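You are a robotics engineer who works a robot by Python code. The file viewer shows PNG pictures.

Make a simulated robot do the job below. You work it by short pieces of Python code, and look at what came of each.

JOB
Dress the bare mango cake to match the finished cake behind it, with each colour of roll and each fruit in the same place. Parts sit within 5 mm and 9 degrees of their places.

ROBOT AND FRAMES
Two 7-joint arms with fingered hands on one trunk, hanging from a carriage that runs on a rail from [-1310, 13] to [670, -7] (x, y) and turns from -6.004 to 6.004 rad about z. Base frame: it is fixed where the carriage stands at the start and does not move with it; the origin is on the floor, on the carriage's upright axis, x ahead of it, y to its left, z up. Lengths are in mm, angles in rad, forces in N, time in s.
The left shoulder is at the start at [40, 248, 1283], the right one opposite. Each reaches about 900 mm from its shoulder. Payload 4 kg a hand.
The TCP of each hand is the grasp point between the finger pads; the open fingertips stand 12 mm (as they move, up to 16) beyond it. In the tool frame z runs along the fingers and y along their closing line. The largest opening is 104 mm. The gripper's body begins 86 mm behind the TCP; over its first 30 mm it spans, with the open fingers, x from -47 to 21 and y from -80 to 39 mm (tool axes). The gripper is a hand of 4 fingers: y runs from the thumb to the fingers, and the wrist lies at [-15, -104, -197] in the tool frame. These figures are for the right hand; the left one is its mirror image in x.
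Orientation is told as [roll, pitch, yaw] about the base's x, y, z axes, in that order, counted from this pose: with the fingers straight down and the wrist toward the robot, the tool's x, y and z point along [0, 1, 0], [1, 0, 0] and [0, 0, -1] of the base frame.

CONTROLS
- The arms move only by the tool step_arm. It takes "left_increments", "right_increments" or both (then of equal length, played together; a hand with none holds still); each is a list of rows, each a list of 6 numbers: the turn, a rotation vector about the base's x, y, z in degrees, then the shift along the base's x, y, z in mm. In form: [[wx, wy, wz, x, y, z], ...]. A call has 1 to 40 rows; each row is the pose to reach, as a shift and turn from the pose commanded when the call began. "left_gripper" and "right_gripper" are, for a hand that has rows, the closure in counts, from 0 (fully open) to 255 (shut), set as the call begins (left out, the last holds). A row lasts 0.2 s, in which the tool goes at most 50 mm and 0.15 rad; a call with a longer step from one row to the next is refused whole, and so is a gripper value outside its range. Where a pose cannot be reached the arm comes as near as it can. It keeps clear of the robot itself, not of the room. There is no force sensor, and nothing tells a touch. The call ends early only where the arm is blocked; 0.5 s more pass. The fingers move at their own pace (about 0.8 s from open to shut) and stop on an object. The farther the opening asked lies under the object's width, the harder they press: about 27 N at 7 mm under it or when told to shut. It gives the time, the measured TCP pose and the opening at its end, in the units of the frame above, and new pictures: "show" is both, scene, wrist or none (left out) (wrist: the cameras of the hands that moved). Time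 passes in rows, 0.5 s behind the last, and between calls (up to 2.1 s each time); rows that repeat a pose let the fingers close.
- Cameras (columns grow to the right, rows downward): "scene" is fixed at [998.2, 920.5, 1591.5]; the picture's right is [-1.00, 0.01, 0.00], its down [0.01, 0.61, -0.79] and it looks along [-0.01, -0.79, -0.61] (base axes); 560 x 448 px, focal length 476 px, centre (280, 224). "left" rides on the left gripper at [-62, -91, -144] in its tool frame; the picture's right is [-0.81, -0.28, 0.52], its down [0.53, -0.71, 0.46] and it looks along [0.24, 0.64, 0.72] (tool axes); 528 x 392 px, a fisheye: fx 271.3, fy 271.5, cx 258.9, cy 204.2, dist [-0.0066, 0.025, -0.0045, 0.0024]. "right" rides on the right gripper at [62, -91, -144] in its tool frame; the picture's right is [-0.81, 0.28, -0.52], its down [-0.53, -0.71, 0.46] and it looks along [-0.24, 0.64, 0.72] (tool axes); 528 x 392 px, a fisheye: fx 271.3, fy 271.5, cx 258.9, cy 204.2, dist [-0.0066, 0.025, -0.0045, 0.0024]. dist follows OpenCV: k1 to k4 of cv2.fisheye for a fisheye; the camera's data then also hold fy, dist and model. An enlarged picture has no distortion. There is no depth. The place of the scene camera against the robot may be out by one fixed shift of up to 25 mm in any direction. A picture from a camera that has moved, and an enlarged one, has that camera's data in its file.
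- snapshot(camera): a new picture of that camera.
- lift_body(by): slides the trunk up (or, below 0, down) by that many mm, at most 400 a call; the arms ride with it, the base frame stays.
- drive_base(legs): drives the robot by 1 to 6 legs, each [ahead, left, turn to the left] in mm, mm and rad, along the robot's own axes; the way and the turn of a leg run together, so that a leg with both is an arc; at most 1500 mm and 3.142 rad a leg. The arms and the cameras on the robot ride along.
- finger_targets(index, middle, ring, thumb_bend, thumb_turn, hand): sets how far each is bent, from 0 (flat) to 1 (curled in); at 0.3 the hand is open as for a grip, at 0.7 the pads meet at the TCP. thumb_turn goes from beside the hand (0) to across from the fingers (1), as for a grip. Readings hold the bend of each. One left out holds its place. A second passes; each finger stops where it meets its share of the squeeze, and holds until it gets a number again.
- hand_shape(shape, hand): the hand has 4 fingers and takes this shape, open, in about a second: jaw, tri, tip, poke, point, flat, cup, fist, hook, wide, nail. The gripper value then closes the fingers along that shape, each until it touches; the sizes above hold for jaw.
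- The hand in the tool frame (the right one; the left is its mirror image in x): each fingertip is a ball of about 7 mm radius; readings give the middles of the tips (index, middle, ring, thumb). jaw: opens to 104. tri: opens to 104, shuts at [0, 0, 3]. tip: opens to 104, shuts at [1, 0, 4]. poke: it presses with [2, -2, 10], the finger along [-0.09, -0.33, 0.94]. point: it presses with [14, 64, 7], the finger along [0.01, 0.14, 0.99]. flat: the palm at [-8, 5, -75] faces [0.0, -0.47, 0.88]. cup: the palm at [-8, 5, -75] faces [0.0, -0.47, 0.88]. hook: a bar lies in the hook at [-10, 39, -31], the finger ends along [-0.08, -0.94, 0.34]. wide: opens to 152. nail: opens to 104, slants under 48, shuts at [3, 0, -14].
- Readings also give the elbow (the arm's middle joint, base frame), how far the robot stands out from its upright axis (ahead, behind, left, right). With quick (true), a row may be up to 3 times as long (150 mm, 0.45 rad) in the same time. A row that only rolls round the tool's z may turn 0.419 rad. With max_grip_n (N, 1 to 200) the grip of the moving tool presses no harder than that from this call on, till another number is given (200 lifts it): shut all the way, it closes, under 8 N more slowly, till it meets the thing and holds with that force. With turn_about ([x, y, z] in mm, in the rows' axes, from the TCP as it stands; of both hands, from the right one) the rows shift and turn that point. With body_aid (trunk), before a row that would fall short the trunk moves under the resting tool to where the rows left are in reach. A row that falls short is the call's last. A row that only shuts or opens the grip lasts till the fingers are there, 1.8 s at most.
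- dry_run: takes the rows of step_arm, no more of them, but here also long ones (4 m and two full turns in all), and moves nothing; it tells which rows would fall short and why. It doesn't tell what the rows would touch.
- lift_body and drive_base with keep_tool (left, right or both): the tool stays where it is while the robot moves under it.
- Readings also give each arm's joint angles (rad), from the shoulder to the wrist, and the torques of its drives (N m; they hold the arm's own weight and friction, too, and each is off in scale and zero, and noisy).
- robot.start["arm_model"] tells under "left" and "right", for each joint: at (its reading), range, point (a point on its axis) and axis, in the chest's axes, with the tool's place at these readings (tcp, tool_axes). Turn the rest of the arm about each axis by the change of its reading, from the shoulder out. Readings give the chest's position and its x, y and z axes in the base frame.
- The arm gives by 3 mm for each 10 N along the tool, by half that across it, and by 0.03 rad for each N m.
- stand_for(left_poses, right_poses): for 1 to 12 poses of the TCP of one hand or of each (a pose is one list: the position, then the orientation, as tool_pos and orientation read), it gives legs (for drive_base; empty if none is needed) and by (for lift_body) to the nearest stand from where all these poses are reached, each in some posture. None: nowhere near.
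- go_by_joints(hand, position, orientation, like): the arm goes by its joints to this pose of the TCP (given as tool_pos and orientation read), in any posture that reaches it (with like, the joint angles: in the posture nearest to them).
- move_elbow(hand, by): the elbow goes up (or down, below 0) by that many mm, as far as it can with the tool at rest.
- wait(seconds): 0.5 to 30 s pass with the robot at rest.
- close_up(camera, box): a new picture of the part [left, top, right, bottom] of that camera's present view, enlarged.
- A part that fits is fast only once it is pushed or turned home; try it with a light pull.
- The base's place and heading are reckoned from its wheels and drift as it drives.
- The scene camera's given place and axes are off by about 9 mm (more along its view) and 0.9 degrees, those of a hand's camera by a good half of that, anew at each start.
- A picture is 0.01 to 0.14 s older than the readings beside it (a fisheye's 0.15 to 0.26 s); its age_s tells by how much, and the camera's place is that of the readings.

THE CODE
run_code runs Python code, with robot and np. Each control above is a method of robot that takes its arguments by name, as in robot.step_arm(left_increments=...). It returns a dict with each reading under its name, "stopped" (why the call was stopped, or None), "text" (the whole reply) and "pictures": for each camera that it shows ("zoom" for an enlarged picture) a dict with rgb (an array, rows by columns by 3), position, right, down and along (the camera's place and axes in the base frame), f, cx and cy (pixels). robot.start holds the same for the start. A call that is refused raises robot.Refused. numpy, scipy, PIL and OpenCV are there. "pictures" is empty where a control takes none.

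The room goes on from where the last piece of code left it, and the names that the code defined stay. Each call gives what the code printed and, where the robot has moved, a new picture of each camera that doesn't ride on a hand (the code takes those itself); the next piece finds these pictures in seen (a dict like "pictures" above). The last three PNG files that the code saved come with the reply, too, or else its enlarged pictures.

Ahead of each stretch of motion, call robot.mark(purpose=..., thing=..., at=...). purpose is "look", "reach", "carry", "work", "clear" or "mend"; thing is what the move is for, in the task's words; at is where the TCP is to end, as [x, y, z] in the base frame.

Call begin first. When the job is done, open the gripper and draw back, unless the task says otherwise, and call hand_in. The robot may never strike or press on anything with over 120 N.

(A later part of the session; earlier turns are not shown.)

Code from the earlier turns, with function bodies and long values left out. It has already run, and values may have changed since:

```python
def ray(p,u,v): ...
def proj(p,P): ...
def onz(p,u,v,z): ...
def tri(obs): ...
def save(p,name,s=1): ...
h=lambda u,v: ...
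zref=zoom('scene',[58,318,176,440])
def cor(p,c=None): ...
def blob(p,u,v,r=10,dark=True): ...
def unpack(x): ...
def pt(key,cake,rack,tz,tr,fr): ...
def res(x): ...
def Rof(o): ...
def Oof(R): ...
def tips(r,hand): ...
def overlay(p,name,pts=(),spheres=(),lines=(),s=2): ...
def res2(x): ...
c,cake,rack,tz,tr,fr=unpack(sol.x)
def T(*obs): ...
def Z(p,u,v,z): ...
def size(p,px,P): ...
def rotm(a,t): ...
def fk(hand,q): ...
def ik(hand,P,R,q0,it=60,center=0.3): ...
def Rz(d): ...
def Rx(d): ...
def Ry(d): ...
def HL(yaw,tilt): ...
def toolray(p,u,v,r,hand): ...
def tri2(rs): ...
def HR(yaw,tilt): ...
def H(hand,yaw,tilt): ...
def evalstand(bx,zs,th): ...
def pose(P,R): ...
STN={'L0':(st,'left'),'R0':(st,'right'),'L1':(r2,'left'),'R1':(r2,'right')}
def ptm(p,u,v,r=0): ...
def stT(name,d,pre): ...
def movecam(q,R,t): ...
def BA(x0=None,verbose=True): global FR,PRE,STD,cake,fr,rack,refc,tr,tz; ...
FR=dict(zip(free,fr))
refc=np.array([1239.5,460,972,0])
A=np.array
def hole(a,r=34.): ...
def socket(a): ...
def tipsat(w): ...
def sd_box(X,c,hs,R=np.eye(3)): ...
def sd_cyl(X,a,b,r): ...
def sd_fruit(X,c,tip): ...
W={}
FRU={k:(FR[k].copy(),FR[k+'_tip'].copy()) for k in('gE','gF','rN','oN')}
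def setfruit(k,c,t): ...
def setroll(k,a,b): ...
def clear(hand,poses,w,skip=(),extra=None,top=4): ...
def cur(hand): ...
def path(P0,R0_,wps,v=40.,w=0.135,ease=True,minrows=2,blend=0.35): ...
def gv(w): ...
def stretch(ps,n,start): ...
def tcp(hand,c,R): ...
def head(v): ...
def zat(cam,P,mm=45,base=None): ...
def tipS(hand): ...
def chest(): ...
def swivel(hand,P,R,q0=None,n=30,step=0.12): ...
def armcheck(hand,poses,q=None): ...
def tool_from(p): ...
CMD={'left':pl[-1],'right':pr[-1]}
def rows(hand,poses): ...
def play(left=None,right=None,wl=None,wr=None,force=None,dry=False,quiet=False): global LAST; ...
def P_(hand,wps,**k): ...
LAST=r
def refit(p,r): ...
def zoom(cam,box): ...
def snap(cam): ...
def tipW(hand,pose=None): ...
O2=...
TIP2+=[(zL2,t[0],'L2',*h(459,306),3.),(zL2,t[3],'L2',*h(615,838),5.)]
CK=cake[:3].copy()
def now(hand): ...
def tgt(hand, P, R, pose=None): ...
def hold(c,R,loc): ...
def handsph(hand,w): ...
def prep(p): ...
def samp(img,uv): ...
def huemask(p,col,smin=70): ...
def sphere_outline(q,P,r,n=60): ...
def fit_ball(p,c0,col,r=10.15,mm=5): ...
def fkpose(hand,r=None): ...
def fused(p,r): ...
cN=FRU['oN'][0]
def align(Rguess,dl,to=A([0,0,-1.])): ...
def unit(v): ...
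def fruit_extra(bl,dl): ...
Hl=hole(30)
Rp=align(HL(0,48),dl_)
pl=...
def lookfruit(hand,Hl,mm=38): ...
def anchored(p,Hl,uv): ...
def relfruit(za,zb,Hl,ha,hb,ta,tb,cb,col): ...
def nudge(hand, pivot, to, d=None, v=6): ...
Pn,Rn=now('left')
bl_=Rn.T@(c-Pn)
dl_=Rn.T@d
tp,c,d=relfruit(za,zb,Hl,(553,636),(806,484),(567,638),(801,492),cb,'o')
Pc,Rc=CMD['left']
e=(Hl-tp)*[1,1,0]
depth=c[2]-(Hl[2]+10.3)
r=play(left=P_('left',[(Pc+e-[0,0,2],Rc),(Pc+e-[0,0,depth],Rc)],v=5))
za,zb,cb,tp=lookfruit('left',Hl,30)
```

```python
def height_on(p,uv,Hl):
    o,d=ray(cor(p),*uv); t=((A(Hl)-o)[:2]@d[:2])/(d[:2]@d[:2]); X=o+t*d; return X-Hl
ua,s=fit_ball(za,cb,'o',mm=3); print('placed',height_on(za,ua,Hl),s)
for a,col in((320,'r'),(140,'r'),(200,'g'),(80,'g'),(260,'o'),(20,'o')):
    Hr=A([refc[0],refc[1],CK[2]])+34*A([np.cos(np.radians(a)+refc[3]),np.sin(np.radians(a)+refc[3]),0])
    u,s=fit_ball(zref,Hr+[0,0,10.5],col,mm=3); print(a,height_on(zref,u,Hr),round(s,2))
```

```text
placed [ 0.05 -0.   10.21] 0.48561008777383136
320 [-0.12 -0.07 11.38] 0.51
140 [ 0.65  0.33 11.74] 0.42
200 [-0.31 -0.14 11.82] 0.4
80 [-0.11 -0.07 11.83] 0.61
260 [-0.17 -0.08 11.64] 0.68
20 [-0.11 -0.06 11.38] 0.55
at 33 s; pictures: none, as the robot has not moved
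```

```python
def placed_fruit(k,a): W['p'+k]=lambda X,c=hole(a)+[0,0,10.5]:np.linalg.norm(X-c,axis=1)-10.3
placed_fruit('oN',30)
robot.mark(purpose='clear',thing='orange fruit',at=[float(x) for x in CMD['left'][0]+[0,0,35]])
r=play(left=[CMD['left']],wl=32)
cN,tN=FRU['rN']; yN=head(tN-cN)+90; Rl=HL(yN,-35)
cF,tF=FRU['gF']; yF=head(tF-cF)+90; Rr=HR(yF,40)
Pc,Rc=CMD['left']
pl=P_('left',[(Pc+[2,-8,40],Rc),tcp('left',[1060,270,985],HL(15,0)),tcp('left',cN+[-5,6,60],HL(yN,-32)),tcp('left',cN+[0,0,13],Rl)])
pr=P_('right',[tcp('right',cF+[-1,5,50],HR(yF,39)),tcp('right',cF+[0,0,13],Rr)])
print(len(pl),clear('left',pl,34),armcheck('left',pl)); print(clear('left',[tcp('left',cN,Rl)],36))
print(len(pr),clear('right',pr,36),armcheck('right',pr+[tcp('right',cF,Rr)]))
d=play(left=pl,right=pr,dry=True); assert d['text'].startswith('every'),d['text']
```

```text
left t 34.9 err [0.3  0.06 1.2 ] [ 0.04 -0.26 -0.06] w 31.6 tips [ 0.2 23.7  4.4] [ -0.2 -23.6   3.2] q [ 0.42  0.6  -1.09  1.88 -0.36 -1.54  0.52] elbow [ 580.  435. 1128.]
15 [(8.0, 'rN', 'row14', 's1'), (9.9, 'poN', 'row0', 's1'), (15.4, 'table', 'row14', 's1'), (16.0, 'rim', 'row14', 's1')] arm clear [('cake', 46), ('table', 124)] margin 0.40 err 0.0 elbow [ 634.  319. 1096.] q [ 0.41  0.16 -0.53  1.2   0.31 -0.63  0.89]
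[(2.4, 'table', 'row0', 's1'), (5.4, 'rN', 'row0', 's1'), (13.1, 'rim', 'row0', 's1'), (13.3, 'floor', 'row0', 's1')]
4 [(9.1, 'gF', 'row3', 's1'), (15.1, 'rim', 'row3', 's10'), (15.7, 'table', 'row3', 's0'), (19.6, 'floor', 'row3', 's10')] arm clear [('wall', 32), ('table', 119)] margin 0.57 err 0.0 elbow [ 633. -351. 1078.] q [-0.18  0.36 -0.01  1.72 -0.   -0.67 -0.49]
at 35 s; pictures: scene
```

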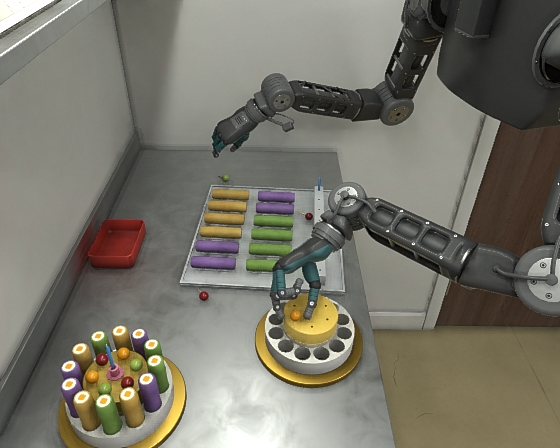

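```python
robot.mark(purpose='reach',thing='red fruit (left hand) and green fruit (right hand)',at=[float(x) for x in tcp('left',cN,Rl)[0]])
r=play(left=pl,right=pr,wl=37)
def lookball(hand,k,col,name):
    c,t_=FRU[k]; z=zat(hand,c,42); u,s=fit_ball(z,c,col,mm=4); Pn,Rn=z['tool']; cb=Z(z,*u,c[2]); t=tipW(hand,z['tool'])
    print(hand,k,'score %.2f'%s,'seen-model',cb-c,'ball in tool',Rn.T@(cb-Pn))
    overlay(z,name,spheres=[(t[0],7),(t[3],8),(c,10)],pts=[t_]); return z,cb
zb,cbN=lookball('left','rN','r','a.png'); zc_,cbF=lookball('right','gF','g','b.png')
```

```text
left t 38.4 err [1.6  1.13 2.33] [-0.28 -0.09  0.43] w 35.1 tips [ 0.4 25.   3.5] [  0.  -26.6   3. ] q [ 0.42  0.19 -0.57  1.21  0.32 -0.63  0.94] elbow [ 636.  326. 1099.]
right t 38.4 err [-0.89 -0.1  -0.92] [ 0.33 -0.08  0.14] w 37.7 tips [-0.5 26.4  3.6] [  0.  -27.4   3.6] q [-0.19  0.37  0.    1.76  0.02 -0.69 -0.51] elbow [ 633. -353. 1078.]
left rN score 0.49 seen-model [-0.49  0.24  0.  ] ball in tool [ 8.27 -2.22 16.37]
right gF score 0.49 seen-model [-6.    2.14  0.  ] ball in tool [11.94 -2.78 10.1 ]
at 38 s; pictures: scene, a.png, b.png
```

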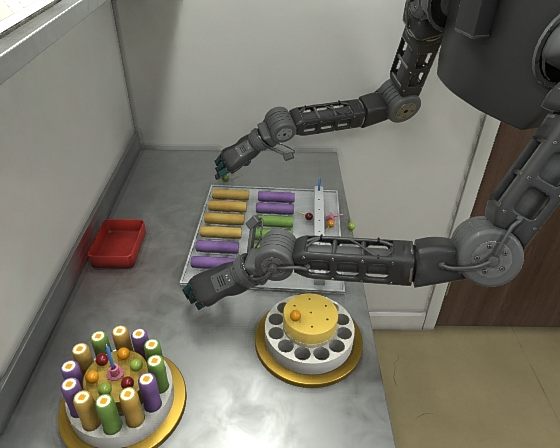

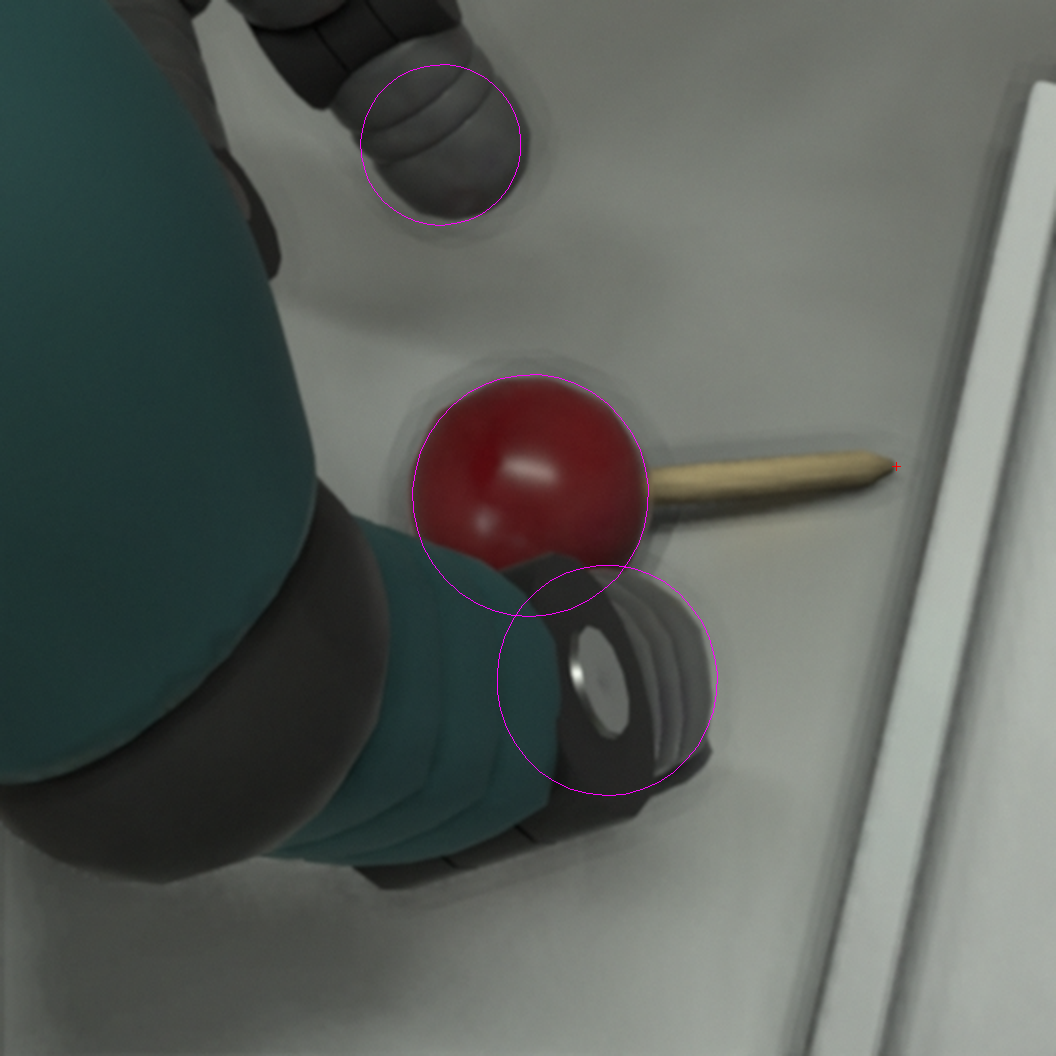

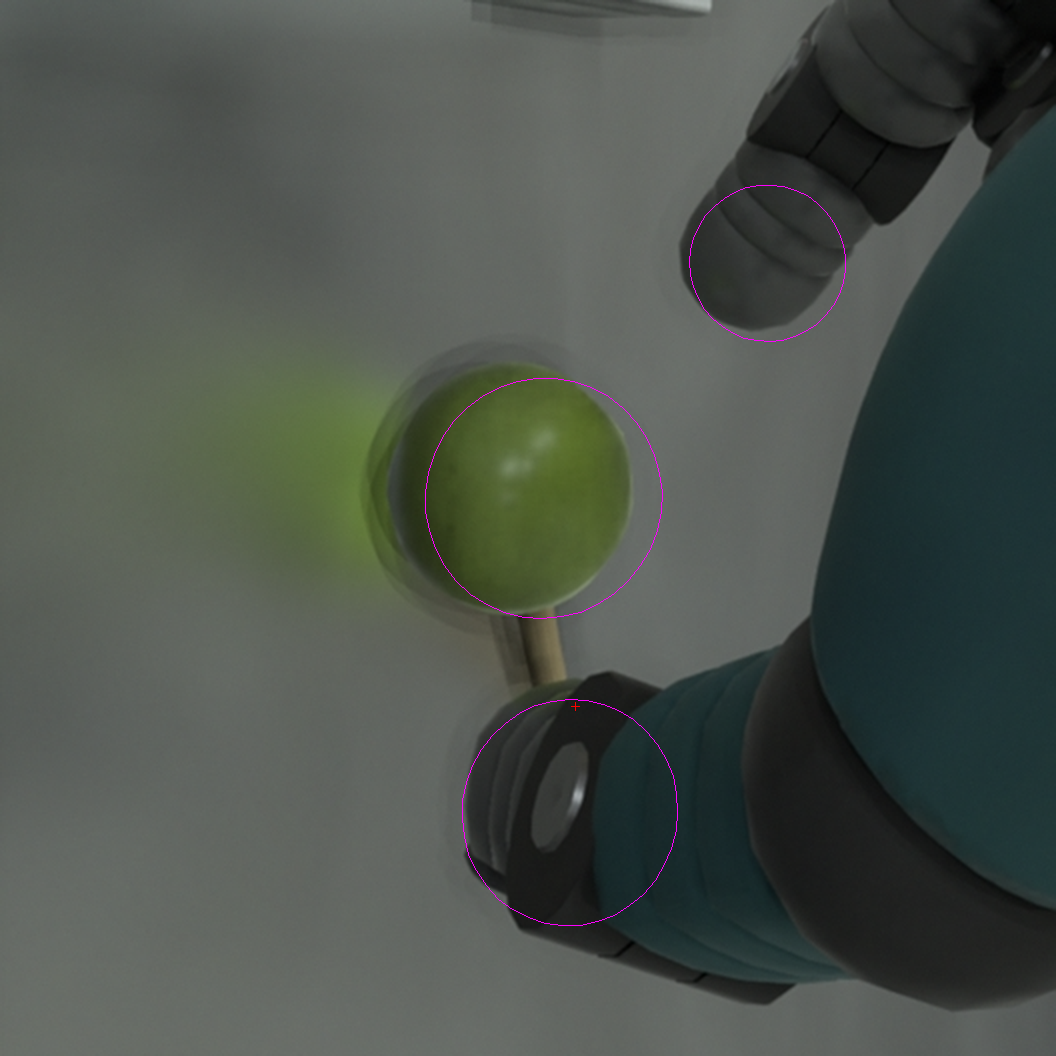

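```python
za=zat('scene',cF+[0,0,15],50); t=tipW('right',zc_['tool']); overlay(za,'a.png',spheres=[(t[0],7),(t[3],8),(cF,10)],pts=[tF])
print('read',cur('right')[0],'cam',tool_from(zc_['raw'])[0],'fk',fkpose('right')[0],'cmd',CMD['right'][0],'fused',zc_['tool'][0])
```

```text
read [1121.6 -260.6  885.7] cam [1121.68 -261.17  886.45] fk [1120.6  -260.05  886.23] cmd [1122.49 -260.5   886.62] fused [1121.21 -260.56  886.02]
at 38 s; pictures: a.png
```

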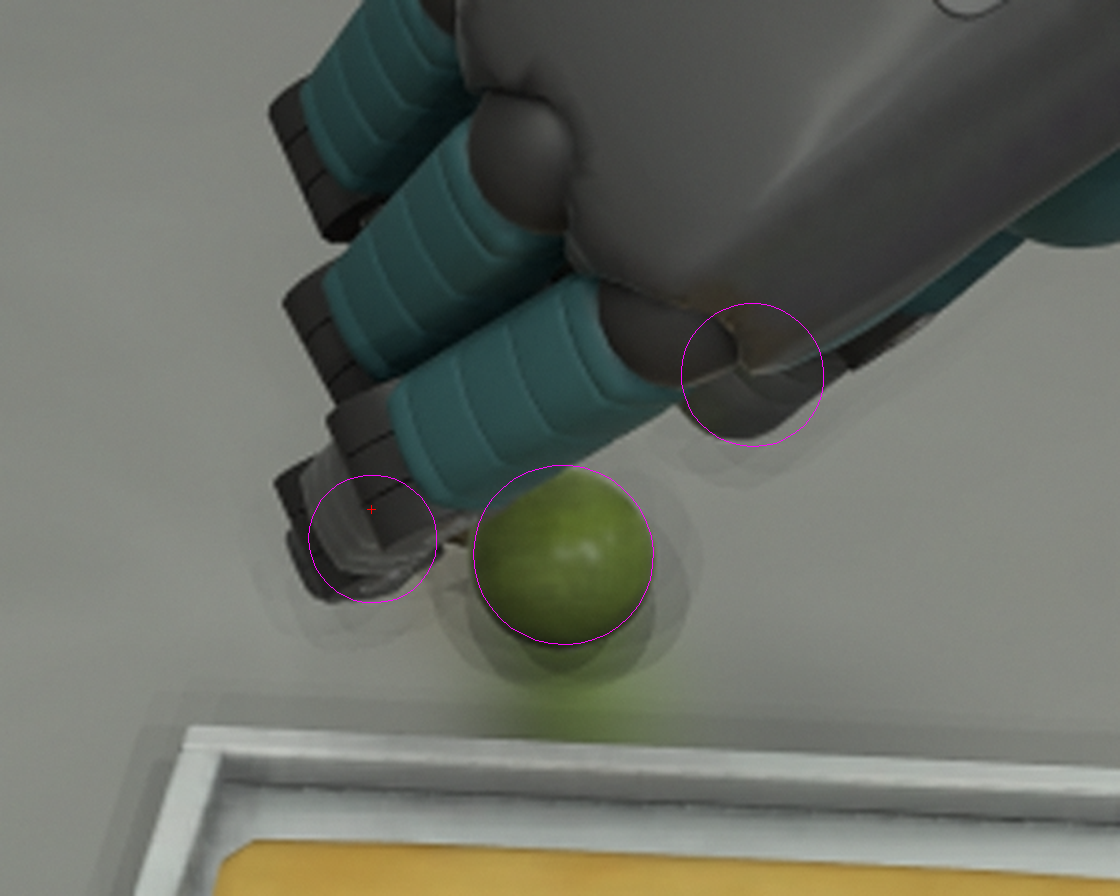

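```python
zc_['st']='R3'; STN['R3']=(LAST,'right'); zb['st']='L3'; STN['L3']=(LAST,'left'); tL=tipW('left',zb['tool'])
O2+=[(('free','gF'),zc_,*fit_ball(zc_,cF,'g',mm=4)[0],1.5),(('free','rN'),zb,*fit_ball(zb,cN,'r',mm=4)[0],1.5),(('free','rN_tip'),zb,*h(897,466),1.5),(('tray','t1'),zb,*h(1035,81),2)]
TIP2+=[(zc_,t[0],'R3',*h(757,252),2.5),(za,t[3],'R3',*h(745,367),3.),(za,t[0],'R3',*h(367,531),3.5),(zb,tL[0],'L3',*h(452,141),3.)]
import inspect
_src_sd=0.7
BA(); CK=cake[:3].copy(); CYAW=cake[3]
for k in('gE','gF','rN'): setfruit(k,FR[k],FR[k+'_tip']); print(k,FR[k])
def ballrel(z,k,col):
    # where the ball is relative to the hand: the model point moved onto the seen ray
    c=FRU[k][0]; u,s=fit_ball(z,c,col,mm=4); o,d=ray(cor(z),*u); return o+d*((c-o)@d)
cbN=ballrel(zb,'rN','r'); cbF=ballrel(zc_,'gF','g'); print(cbN-FRU['rN'][0],cbF-FRU['gF'][0])
```

```text
rms 0.553956281253893
scene [ 0.72  0.64 -0.74] [  8.11  -4.42 -14.44] sd [0.04 0.05 0.05] [1.02 0.82 1.26]
left [ 0.22  0.07 -0.28] [ 5.16  3.9  -3.42] sd [0.08 0.09 0.08] [0.42 0.41 0.44]
right [ 0.06 -0.08 -0.38] [ 2.53  2.29 -3.35] sd [0.08 0.09 0.08] [0.48 0.46 0.66]
cake [915.14 323.77 941.12   0.    34.    66.07 903.23] 0.17236784250285608 sd [0.42 0.46 0.44]
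rack [881.91 157.53 895.06  -0.07  46.06] -3.9743387123023854 ref [1239.12  460.2   972.05   -0.  ] -0.25423892393097536 pre [-0.35 -0.36] 0.05070120112549846
L0 [0.02 0.11 0.01] [ 0.08 -0.2  -0.15]
R0 [-0.04 -0.04  0.03] [-0.09  0.18  0.08]
L1 [ 0.01 -0.15  0.01] [0.19 0.22 0.18]
R1 [-0.02  0.03 -0.01] [-0.05  0.08 -0.14]
L2 [ 0. -0. -0.] [-0.27 -0.01 -0.2 ]
R2 [0.04 0.04 0.  ] [-0.4   0.38 -0.49]
R3 [-0.01 -0.01  0.  ] [ 0.43 -0.5   0.65]
L3 [ 0.   -0.   -0.01] [ 0.12 -0.16  0.05]
big ('tray', 't2') scene None [-0.21  3.32]
big ('ring', 255) left L1 [-2.79 -0.55]
tips [ 0.6   0.9   0.54 -0.01 -0.43  0.1  -0.2   0.04 -0.75  0.2  -0.46 -0.64 -1.06 -1.89  0.73 -0.76 -1.15  0.97 -0.04 -0.2   0.58  0.29 -0.65 -1.11  0.6  -1.45
 -0.91  0.4   0.38 -0.67  0.09 -0.71 -0.61  0.8  -0.36  0.56  0.46  0.12  0.56  0.42  0.82  0.28  0.37 -0.49  0.14 -0.45 -1.32  0.46]
gE [783.67 -37.04 868.76]
gF [1123.4  -263.27  869.23]
rN [1131.45  212.73  869.65]
[-0.18  0.23 -0.08] [-0.41  0.71 -1.04]
at 38 s; pictures: none, as the robot has not moved
```

```python
gl=tcp('left',cbN+[0,0,0.4],Rl); gr=tcp('right',cbF+[0,0,0.6],Rr)
r=play(left=P_('left',[tgt('left',*gl)],v=8),right=P_('right',[tgt('right',*gr)],v=8))
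for hand,k,col,n in(('left','rN','r','a.png'),('right','gF','g','b.png')):
    z,_=lookball(hand,k,col,n); cb=ballrel(z,k,col); Pn,Rn=z['tool']; print(hand,'ball in tool',Rn.T@(cb-Pn))
    if hand=='left': bl_=Rn.T@(cb-Pn); dl_=Rn.T@unit(FRU[k][1]-FRU[k][0])
```

```text
left t 39.5 err [ 0.35 -1.4   1.95] [-0.03 -0.26  0.02] w 35.3 tips [ 0.4 25.   3.5] [  0.  -26.6   3. ] q [ 0.42  0.17 -0.58  1.16  0.32 -0.58  0.92] elbow [ 637.  326. 1099.]
right t 39.5 err [ 0.42 -0.11  0.98] [ 0.13 -0.19  0.27] w 37.7 tips [-0.5 26.4  3.6] [  0.  -27.4   3.6] q [-0.18  0.36 -0.01  1.72 -0.   -0.66 -0.5 ] elbow [ 632. -351. 1078.]
left rN score 0.60 seen-model [-0.81 -0.11  0.  ] ball in tool [0.61 0.54 2.95]
left ball in tool [0.77 0.77 3.3 ]
right gF score 0.57 seen-model [-0.52  0.68  0.  ] ball in tool [ 1.76 -1.54  3.6 ]
right ball in tool [ 1.58 -1.24  4.09]
at 40 s; pictures: scene, a.png, b.png
```

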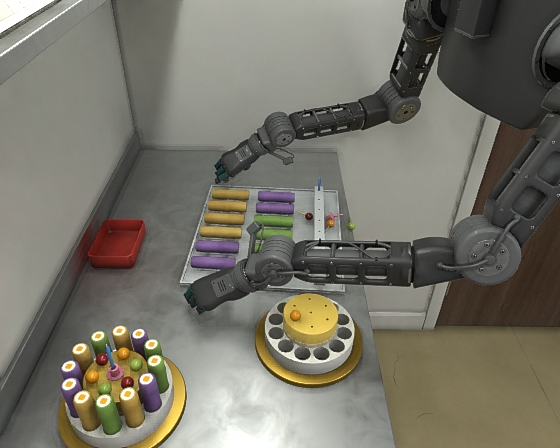

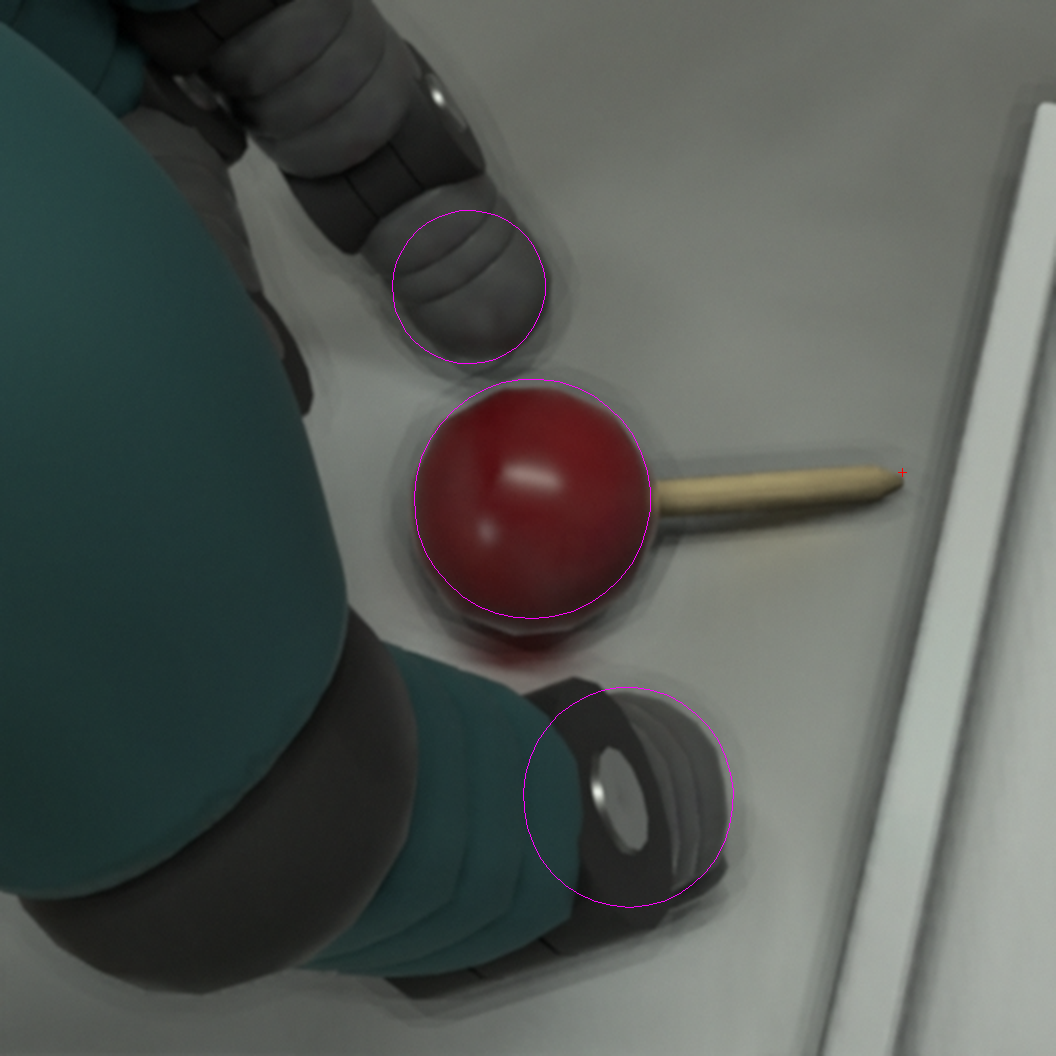

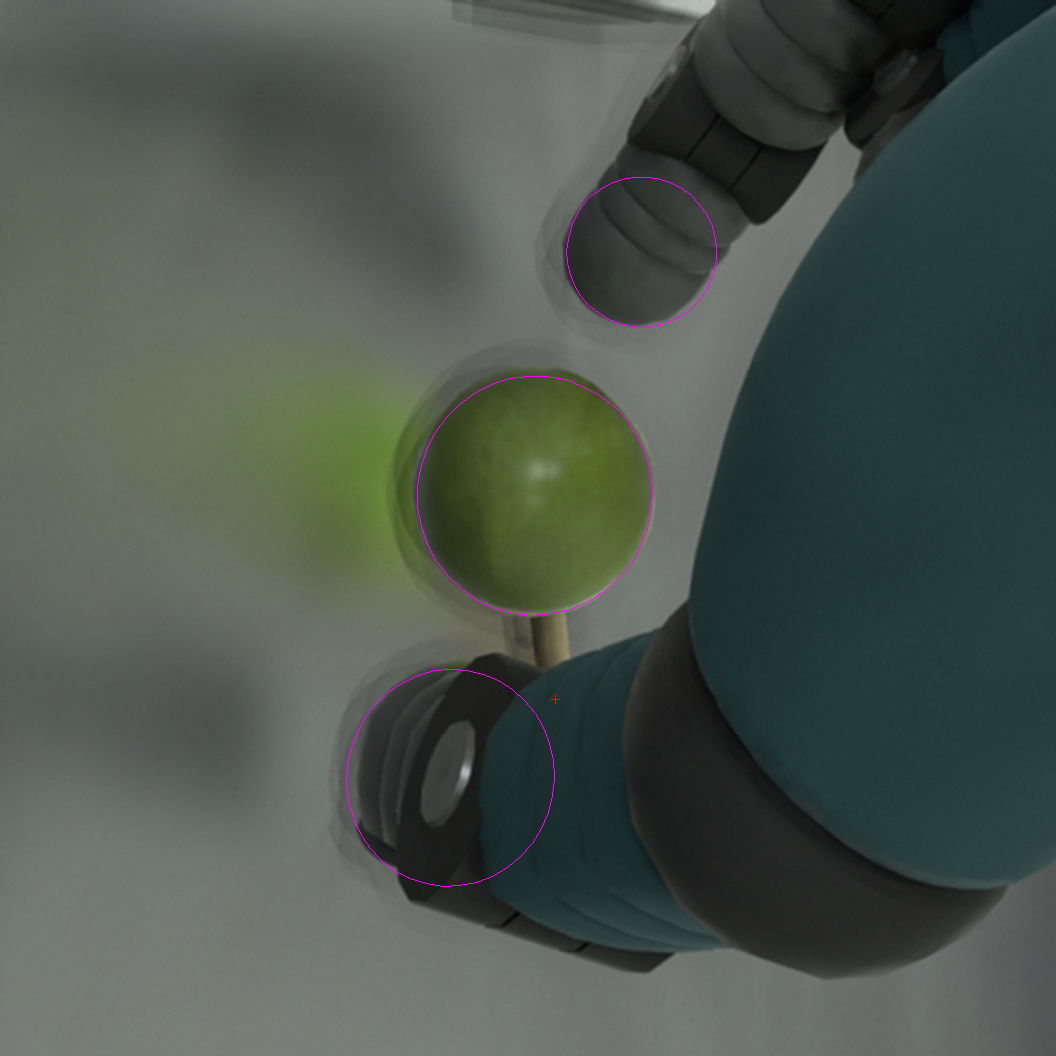

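```python
r=play(left=[CMD['left']],wl=0,force=10)
ft=A(r['left_fingertips']); bl_[1]=(ft[0][1]+ft[3][1])/2+0.4
W.pop('rN'); Hl=hole(330); Rp=align(HL(0,40),dl_); cN=FRU['rN'][0]
pl=P_('left',[hold(cN+[-6,4,35],HL(27,-31),bl_),hold(A([1035,260,1000]),HL(12,8),bl_),hold(Hl+[8,-3,66],HL(0,36),bl_),hold(Hl+[0,-0.5,39],Rp,bl_)])
print(len(pl),clear('left',pl[1:],18,extra=fruit_extra(bl_,dl_)),armcheck('left',pl))
d=play(left=pl,dry=True); assert d['text'].startswith('every')
robot.mark(purpose='carry',thing='red fruit',at=[float(x) for x in hold(Hl+[0,0,10],Rp,bl_)[0]])
r=play(left=pl)
za,zb,cb,tp=lookfruit('left',Hl,34)
```

```text
left t 40.6 err [ 0.55 -1.    2.25] [-0.03 -0.26  0.19] w 10.7 tips [-0.7 12.8  4.6] [  0.2 -19.3   4.9] q [ 0.42  0.17 -0.58  1.16  0.32 -0.58  0.92] elbow [ 637.  326. 1099.]
13 [(2.3, 'cake', 'row11', 's79'), (21.8, 'poN', 'row11', 's78'), (27.3, 'rim', 'row0', 's79'), (32.4, 'floor', 'row0', 's79')] arm clear [('cake', 54), ('table', 131)] margin 0.39 err 0.0 elbow [ 596.  438. 1140.] q [ 0.5   0.6  -1.1   1.97 -0.21 -1.61  0.55]
left t 43.7 err [-0.09 -0.43  0.38] [-0.39  0.05  0.12] w 15.8 tips [-0.9 11.6  4.4] [ -1.2 -18.2   3.4] q [ 0.49  0.6  -1.09  1.97 -0.21 -1.61  0.55] elbow [ 598.  436. 1140.]
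predicted tip - hole [-0.62 -1.61  2.9 ]
at 44 s; pictures: scene, a.png, b.png
```

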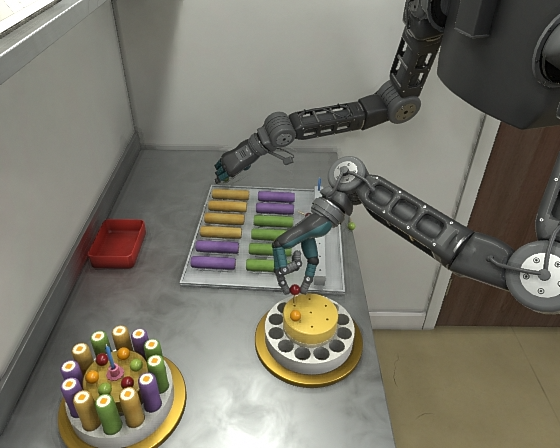

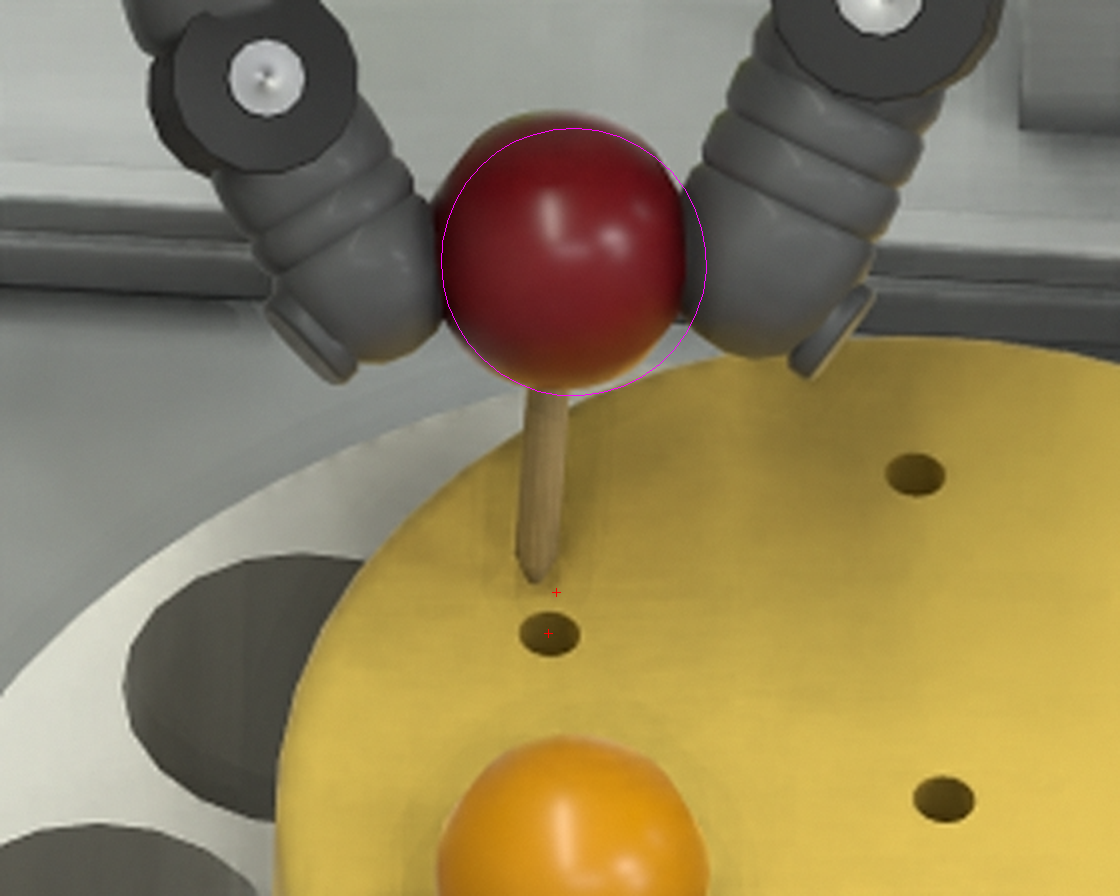

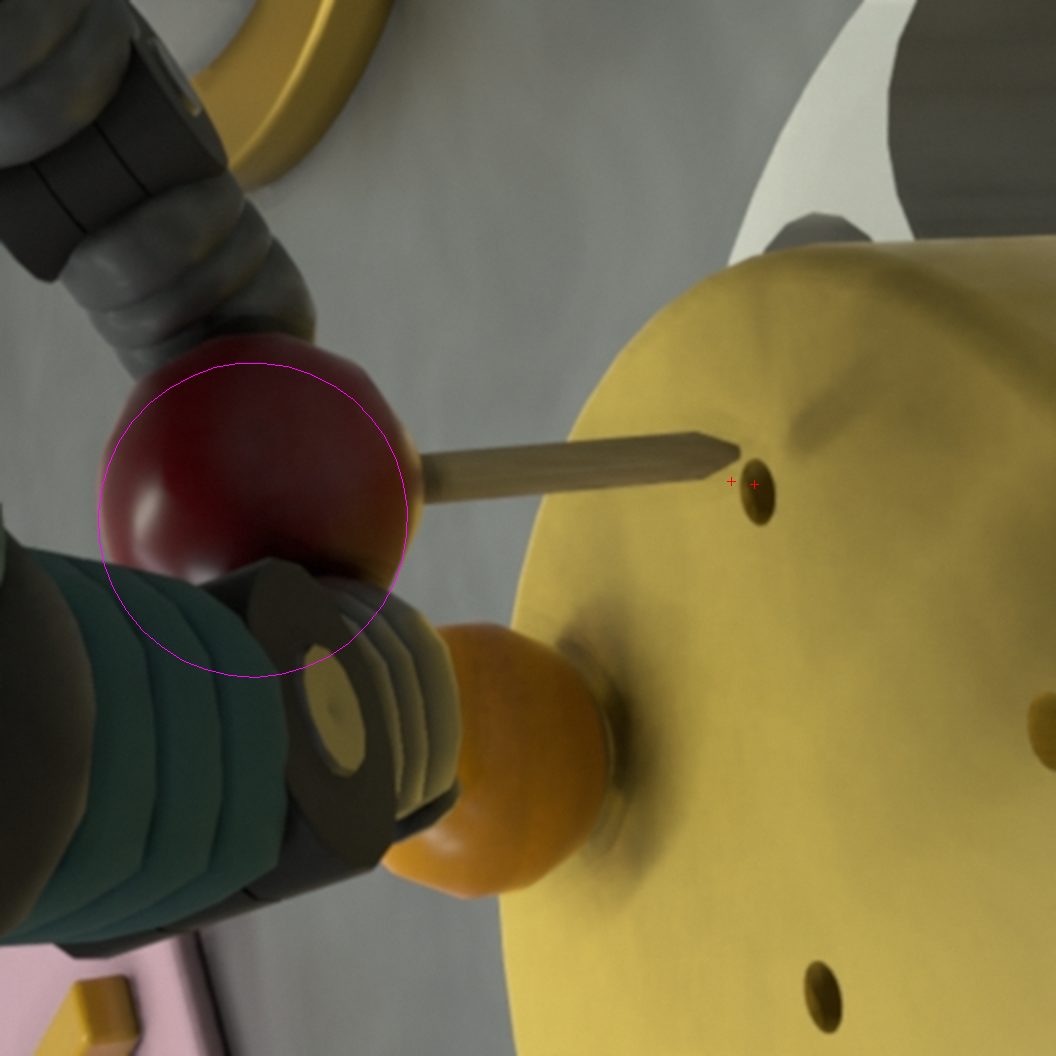

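```python
tp,c,d=relfruit(za,zb,Hl,(550,634),(758,492),(534,583),(741,453),cb,'r')
Pn,Rn=now('left'); bl_=Rn.T@(c-Pn); dl_=Rn.T@d
r=play(left=P_('left',[nudge('left',tp,Hl+[0,0,1.0],d)],v=6))
za,zb,cb,tp=lookfruit('left',Hl,30)
```

```text
tip-hole [ 1.22 -3.18  2.3 ] [0.0, 0.0] ball-hole [ 0.7  -2.9  38.71] [0.4, 0.4] scores 0.38 0.27 len 36.4 tilt 0.9
left t 44.8 err [-0.63 -0.92 -0.29] [-0.25 -0.38  0.17] w 15.8 tips [-0.9 11.6  4.4] [ -1.2 -18.2   3.4] q [ 0.49  0.6  -1.09  1.97 -0.2  -1.61  0.54] elbow [ 595.  437. 1142.]
predicted tip - hole [0.25 0.23 1.67]
at 45 s; pictures: scene, a.png, b.png
```

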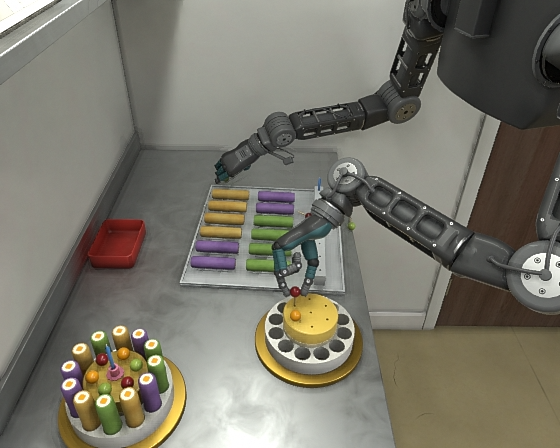

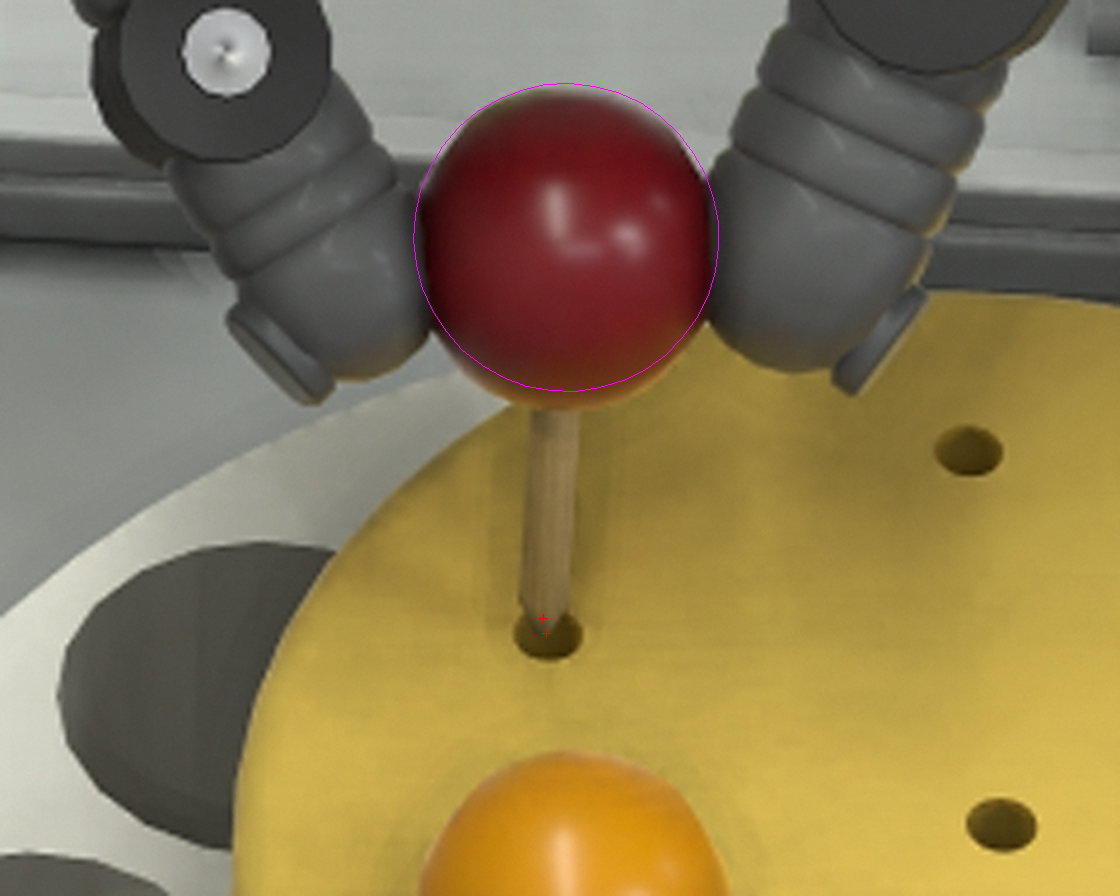

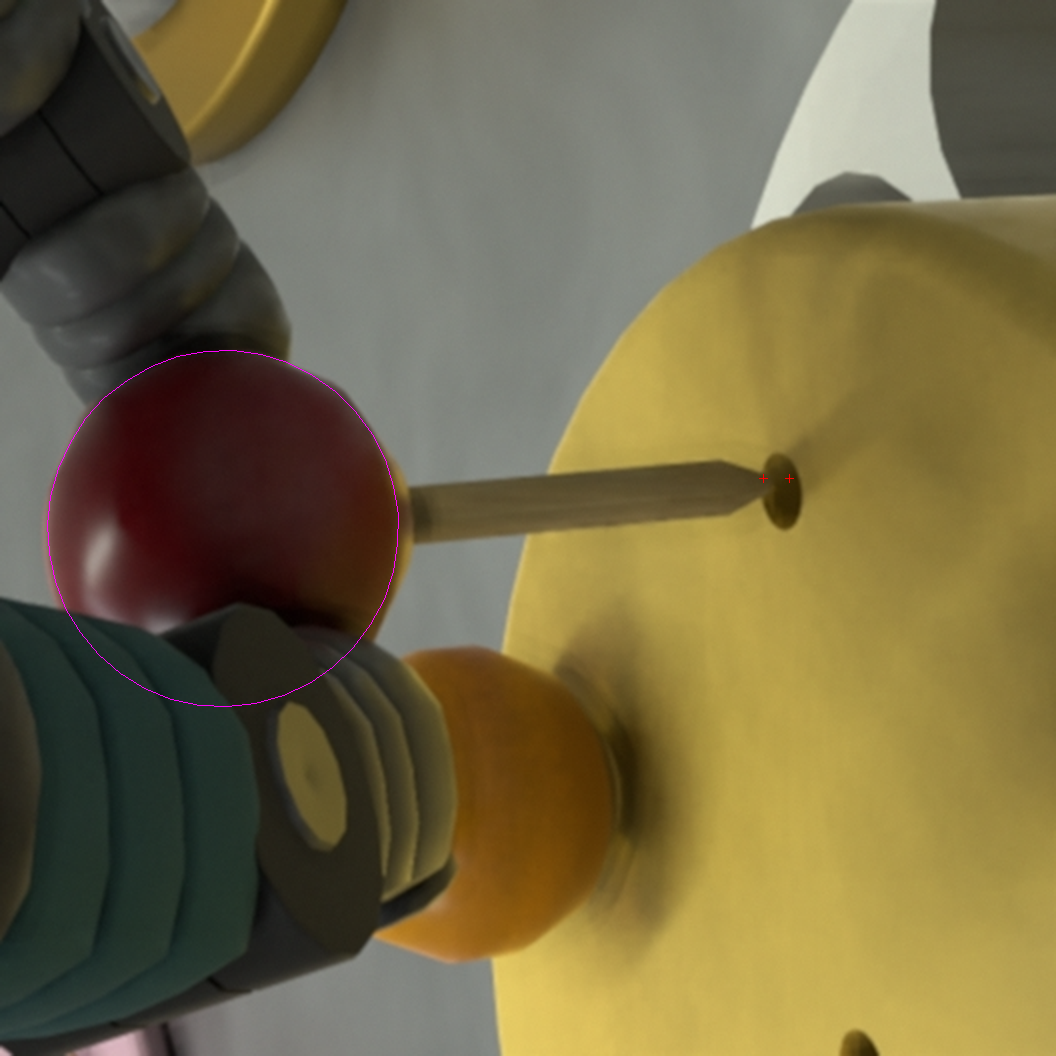

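```python
def insert(hand,Hl,tp,c,thing,seat=10.4,v=6):
    Pc,Rc=CMD[hand]; e=(Hl-tp)*[1,1,0]; depth=c[2]-(Hl[2]+seat)
    robot.mark(purpose='work',thing=thing,at=[float(x) for x in Pc+e-[0,0,depth]])
    return play(**{hand:P_(hand,[(Pc+e-[0,0,2],Rc),(Pc+e-[0,0,depth],Rc)],v=v)})
tp,c,d=relfruit(za,zb,Hl,(548,635),(782,491),(546,636),(774,485),cb,'r')
insert('left',Hl,tp,c,'red fruit: push its pick into the cake')
za,zb,cb,tp=lookfruit('left',Hl,30); print('height',height_on(za,fit_ball(za,cb,'r',mm=3)[0],Hl))
placed_fruit('rN',330)
cE,tE=FRU['gE']; yE=head(tE-cE)+90; print(cE,tE,yE)
for roll in(0,-10,-15,-20):
    for tl_ in(-35,-42):
        RE=rotm(tE-cE,np.radians(-roll))@HL(yE,tl_); gE_=tcp('left',cE+[1,0,0],RE)
        print(roll,tl_,RE[:,1],clear('left',[gE_],33),armcheck('left',path(*CMD['left'],[gE_]))[:90])
```

```text
tip-hole [0.35 0.17 0.23] [0.2, 0.2] ball-hole [ 0.23  0.14 36.83] [0.4, 0.4] scores 0.34 0.27 len 36.6 tilt 0.2
left t 46.5 err [ 0.22 -0.25  1.94] [-0.37 -0.32  0.23] w 15.8 tips [-0.9 11.6  4.4] [ -1.2 -18.2   3.4] q [ 0.47  0.59 -1.11  1.91 -0.24 -1.56  0.57] elbow [ 595.  435. 1133.]
predicted tip - hole [  0.05  -0.38 -23.56]
height [-1.09  0.08 11.52]
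[783.67 -37.04 868.76] [782.   -72.94 868.09] -2.673856822590494
0 -35 [ 1.   -0.05  0.  ] [(-2.7, 'rim', 'row0', 's42'), (-1.0, 'floor', 'row0', 's12'), (1.3, 'table', 'row0', 's0'), (2.9, 'gE', 'row0', 's1')] arm clear [('table', 134), ('cake', 153)] margin 0.43 err 0.0 elbow [ 458.  358. 1079.] q 
0 -42 [ 1.   -0.05  0.  ] [(-5.7, 'rim', 'row0', 's42'), (-2.8, 'floor', 'row0', 's42'), (1.4, 'table', 'row0', 's0'), (2.9, 'gE', 'row0', 's1')] arm clear [('table', 120), ('cake', 152)] margin 0.42 err 0.0 elbow [ 453.  365. 1083.] q 
-10 -35 [ 0.98 -0.05  0.17] [(-1.0, 'rim', 'row0', 's12'), (1.4, 'floor', 'row0', 's0'), (2.9, 'gE', 'row0', 's1'), (5.3, 'table', 'row0', 's0')] arm clear [('table', 132), ('cake', 152)] margin 0.41 err 0.0 elbow [ 440.  360. 1083.] q 
-10 -42 [ 0.98 -0.05  0.17] [(-2.9, 'rim', 'row0', 's42'), (1.5, 'floor', 'row0', 's0'), (2.9, 'gE', 'row0', 's1'), (5.4, 'table', 'row0', 's0')] arm clear [('table', 117), ('cake', 152)] margin 0.40 err 0.0 elbow [ 435.  363. 1085.] q 
-15 -35 [ 0.96 -0.05  0.26] [(0.3, 'rim', 'row0', 's0'), (2.9, 'gE', 'row0', 's1'), (3.0, 'floor', 'row0', 's0'), (7.2, 'table', 'row0', 's0')] arm clear [('table', 131), ('cake', 152)] margin 0.40 err 0.0 elbow [ 428.  355. 1084.] q 
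-15 -42 [ 0.96 -0.05  0.26] [(-0.9, 'rim', 'row0', 's42'), (2.9, 'gE', 'row0', 's1'), (3.1, 'floor', 'row0', 's0'), (7.3, 'table', 'row0', 's0')] arm clear [('table', 116), ('cake', 152)] margin 0.40 err 0.0 elbow [ 421.  355. 1085.] q 
-20 -35 [ 0.94 -0.05  0.34] [(1.4, 'rim', 'row0', 's0'), (3.0, 'gE', 'row0', 's1'), (4.8, 'floor', 'row0', 's0'), (9.1, 'table', 'row0', 's0')] arm clear [('table', 130), ('cake', 152)] margin 0.40 err 0.0 elbow [ 412.  345. 1084.] q 
-20 -42 [ 0.94 -0.05  0.34] [(1.3, 'rim', 'row0', 's42'), (3.0, 'gE', 'row0', 's1'), (4.8, 'floor', 'row0', 's0'), (9.2, 'table', 'row0', 's0')] arm clear [('table', 114), ('cake', 152)] margin 0.39 err 0.0 elbow [ 402.  339. 1085.] q
at 46 s; pictures: scene, a.png, b.png
```

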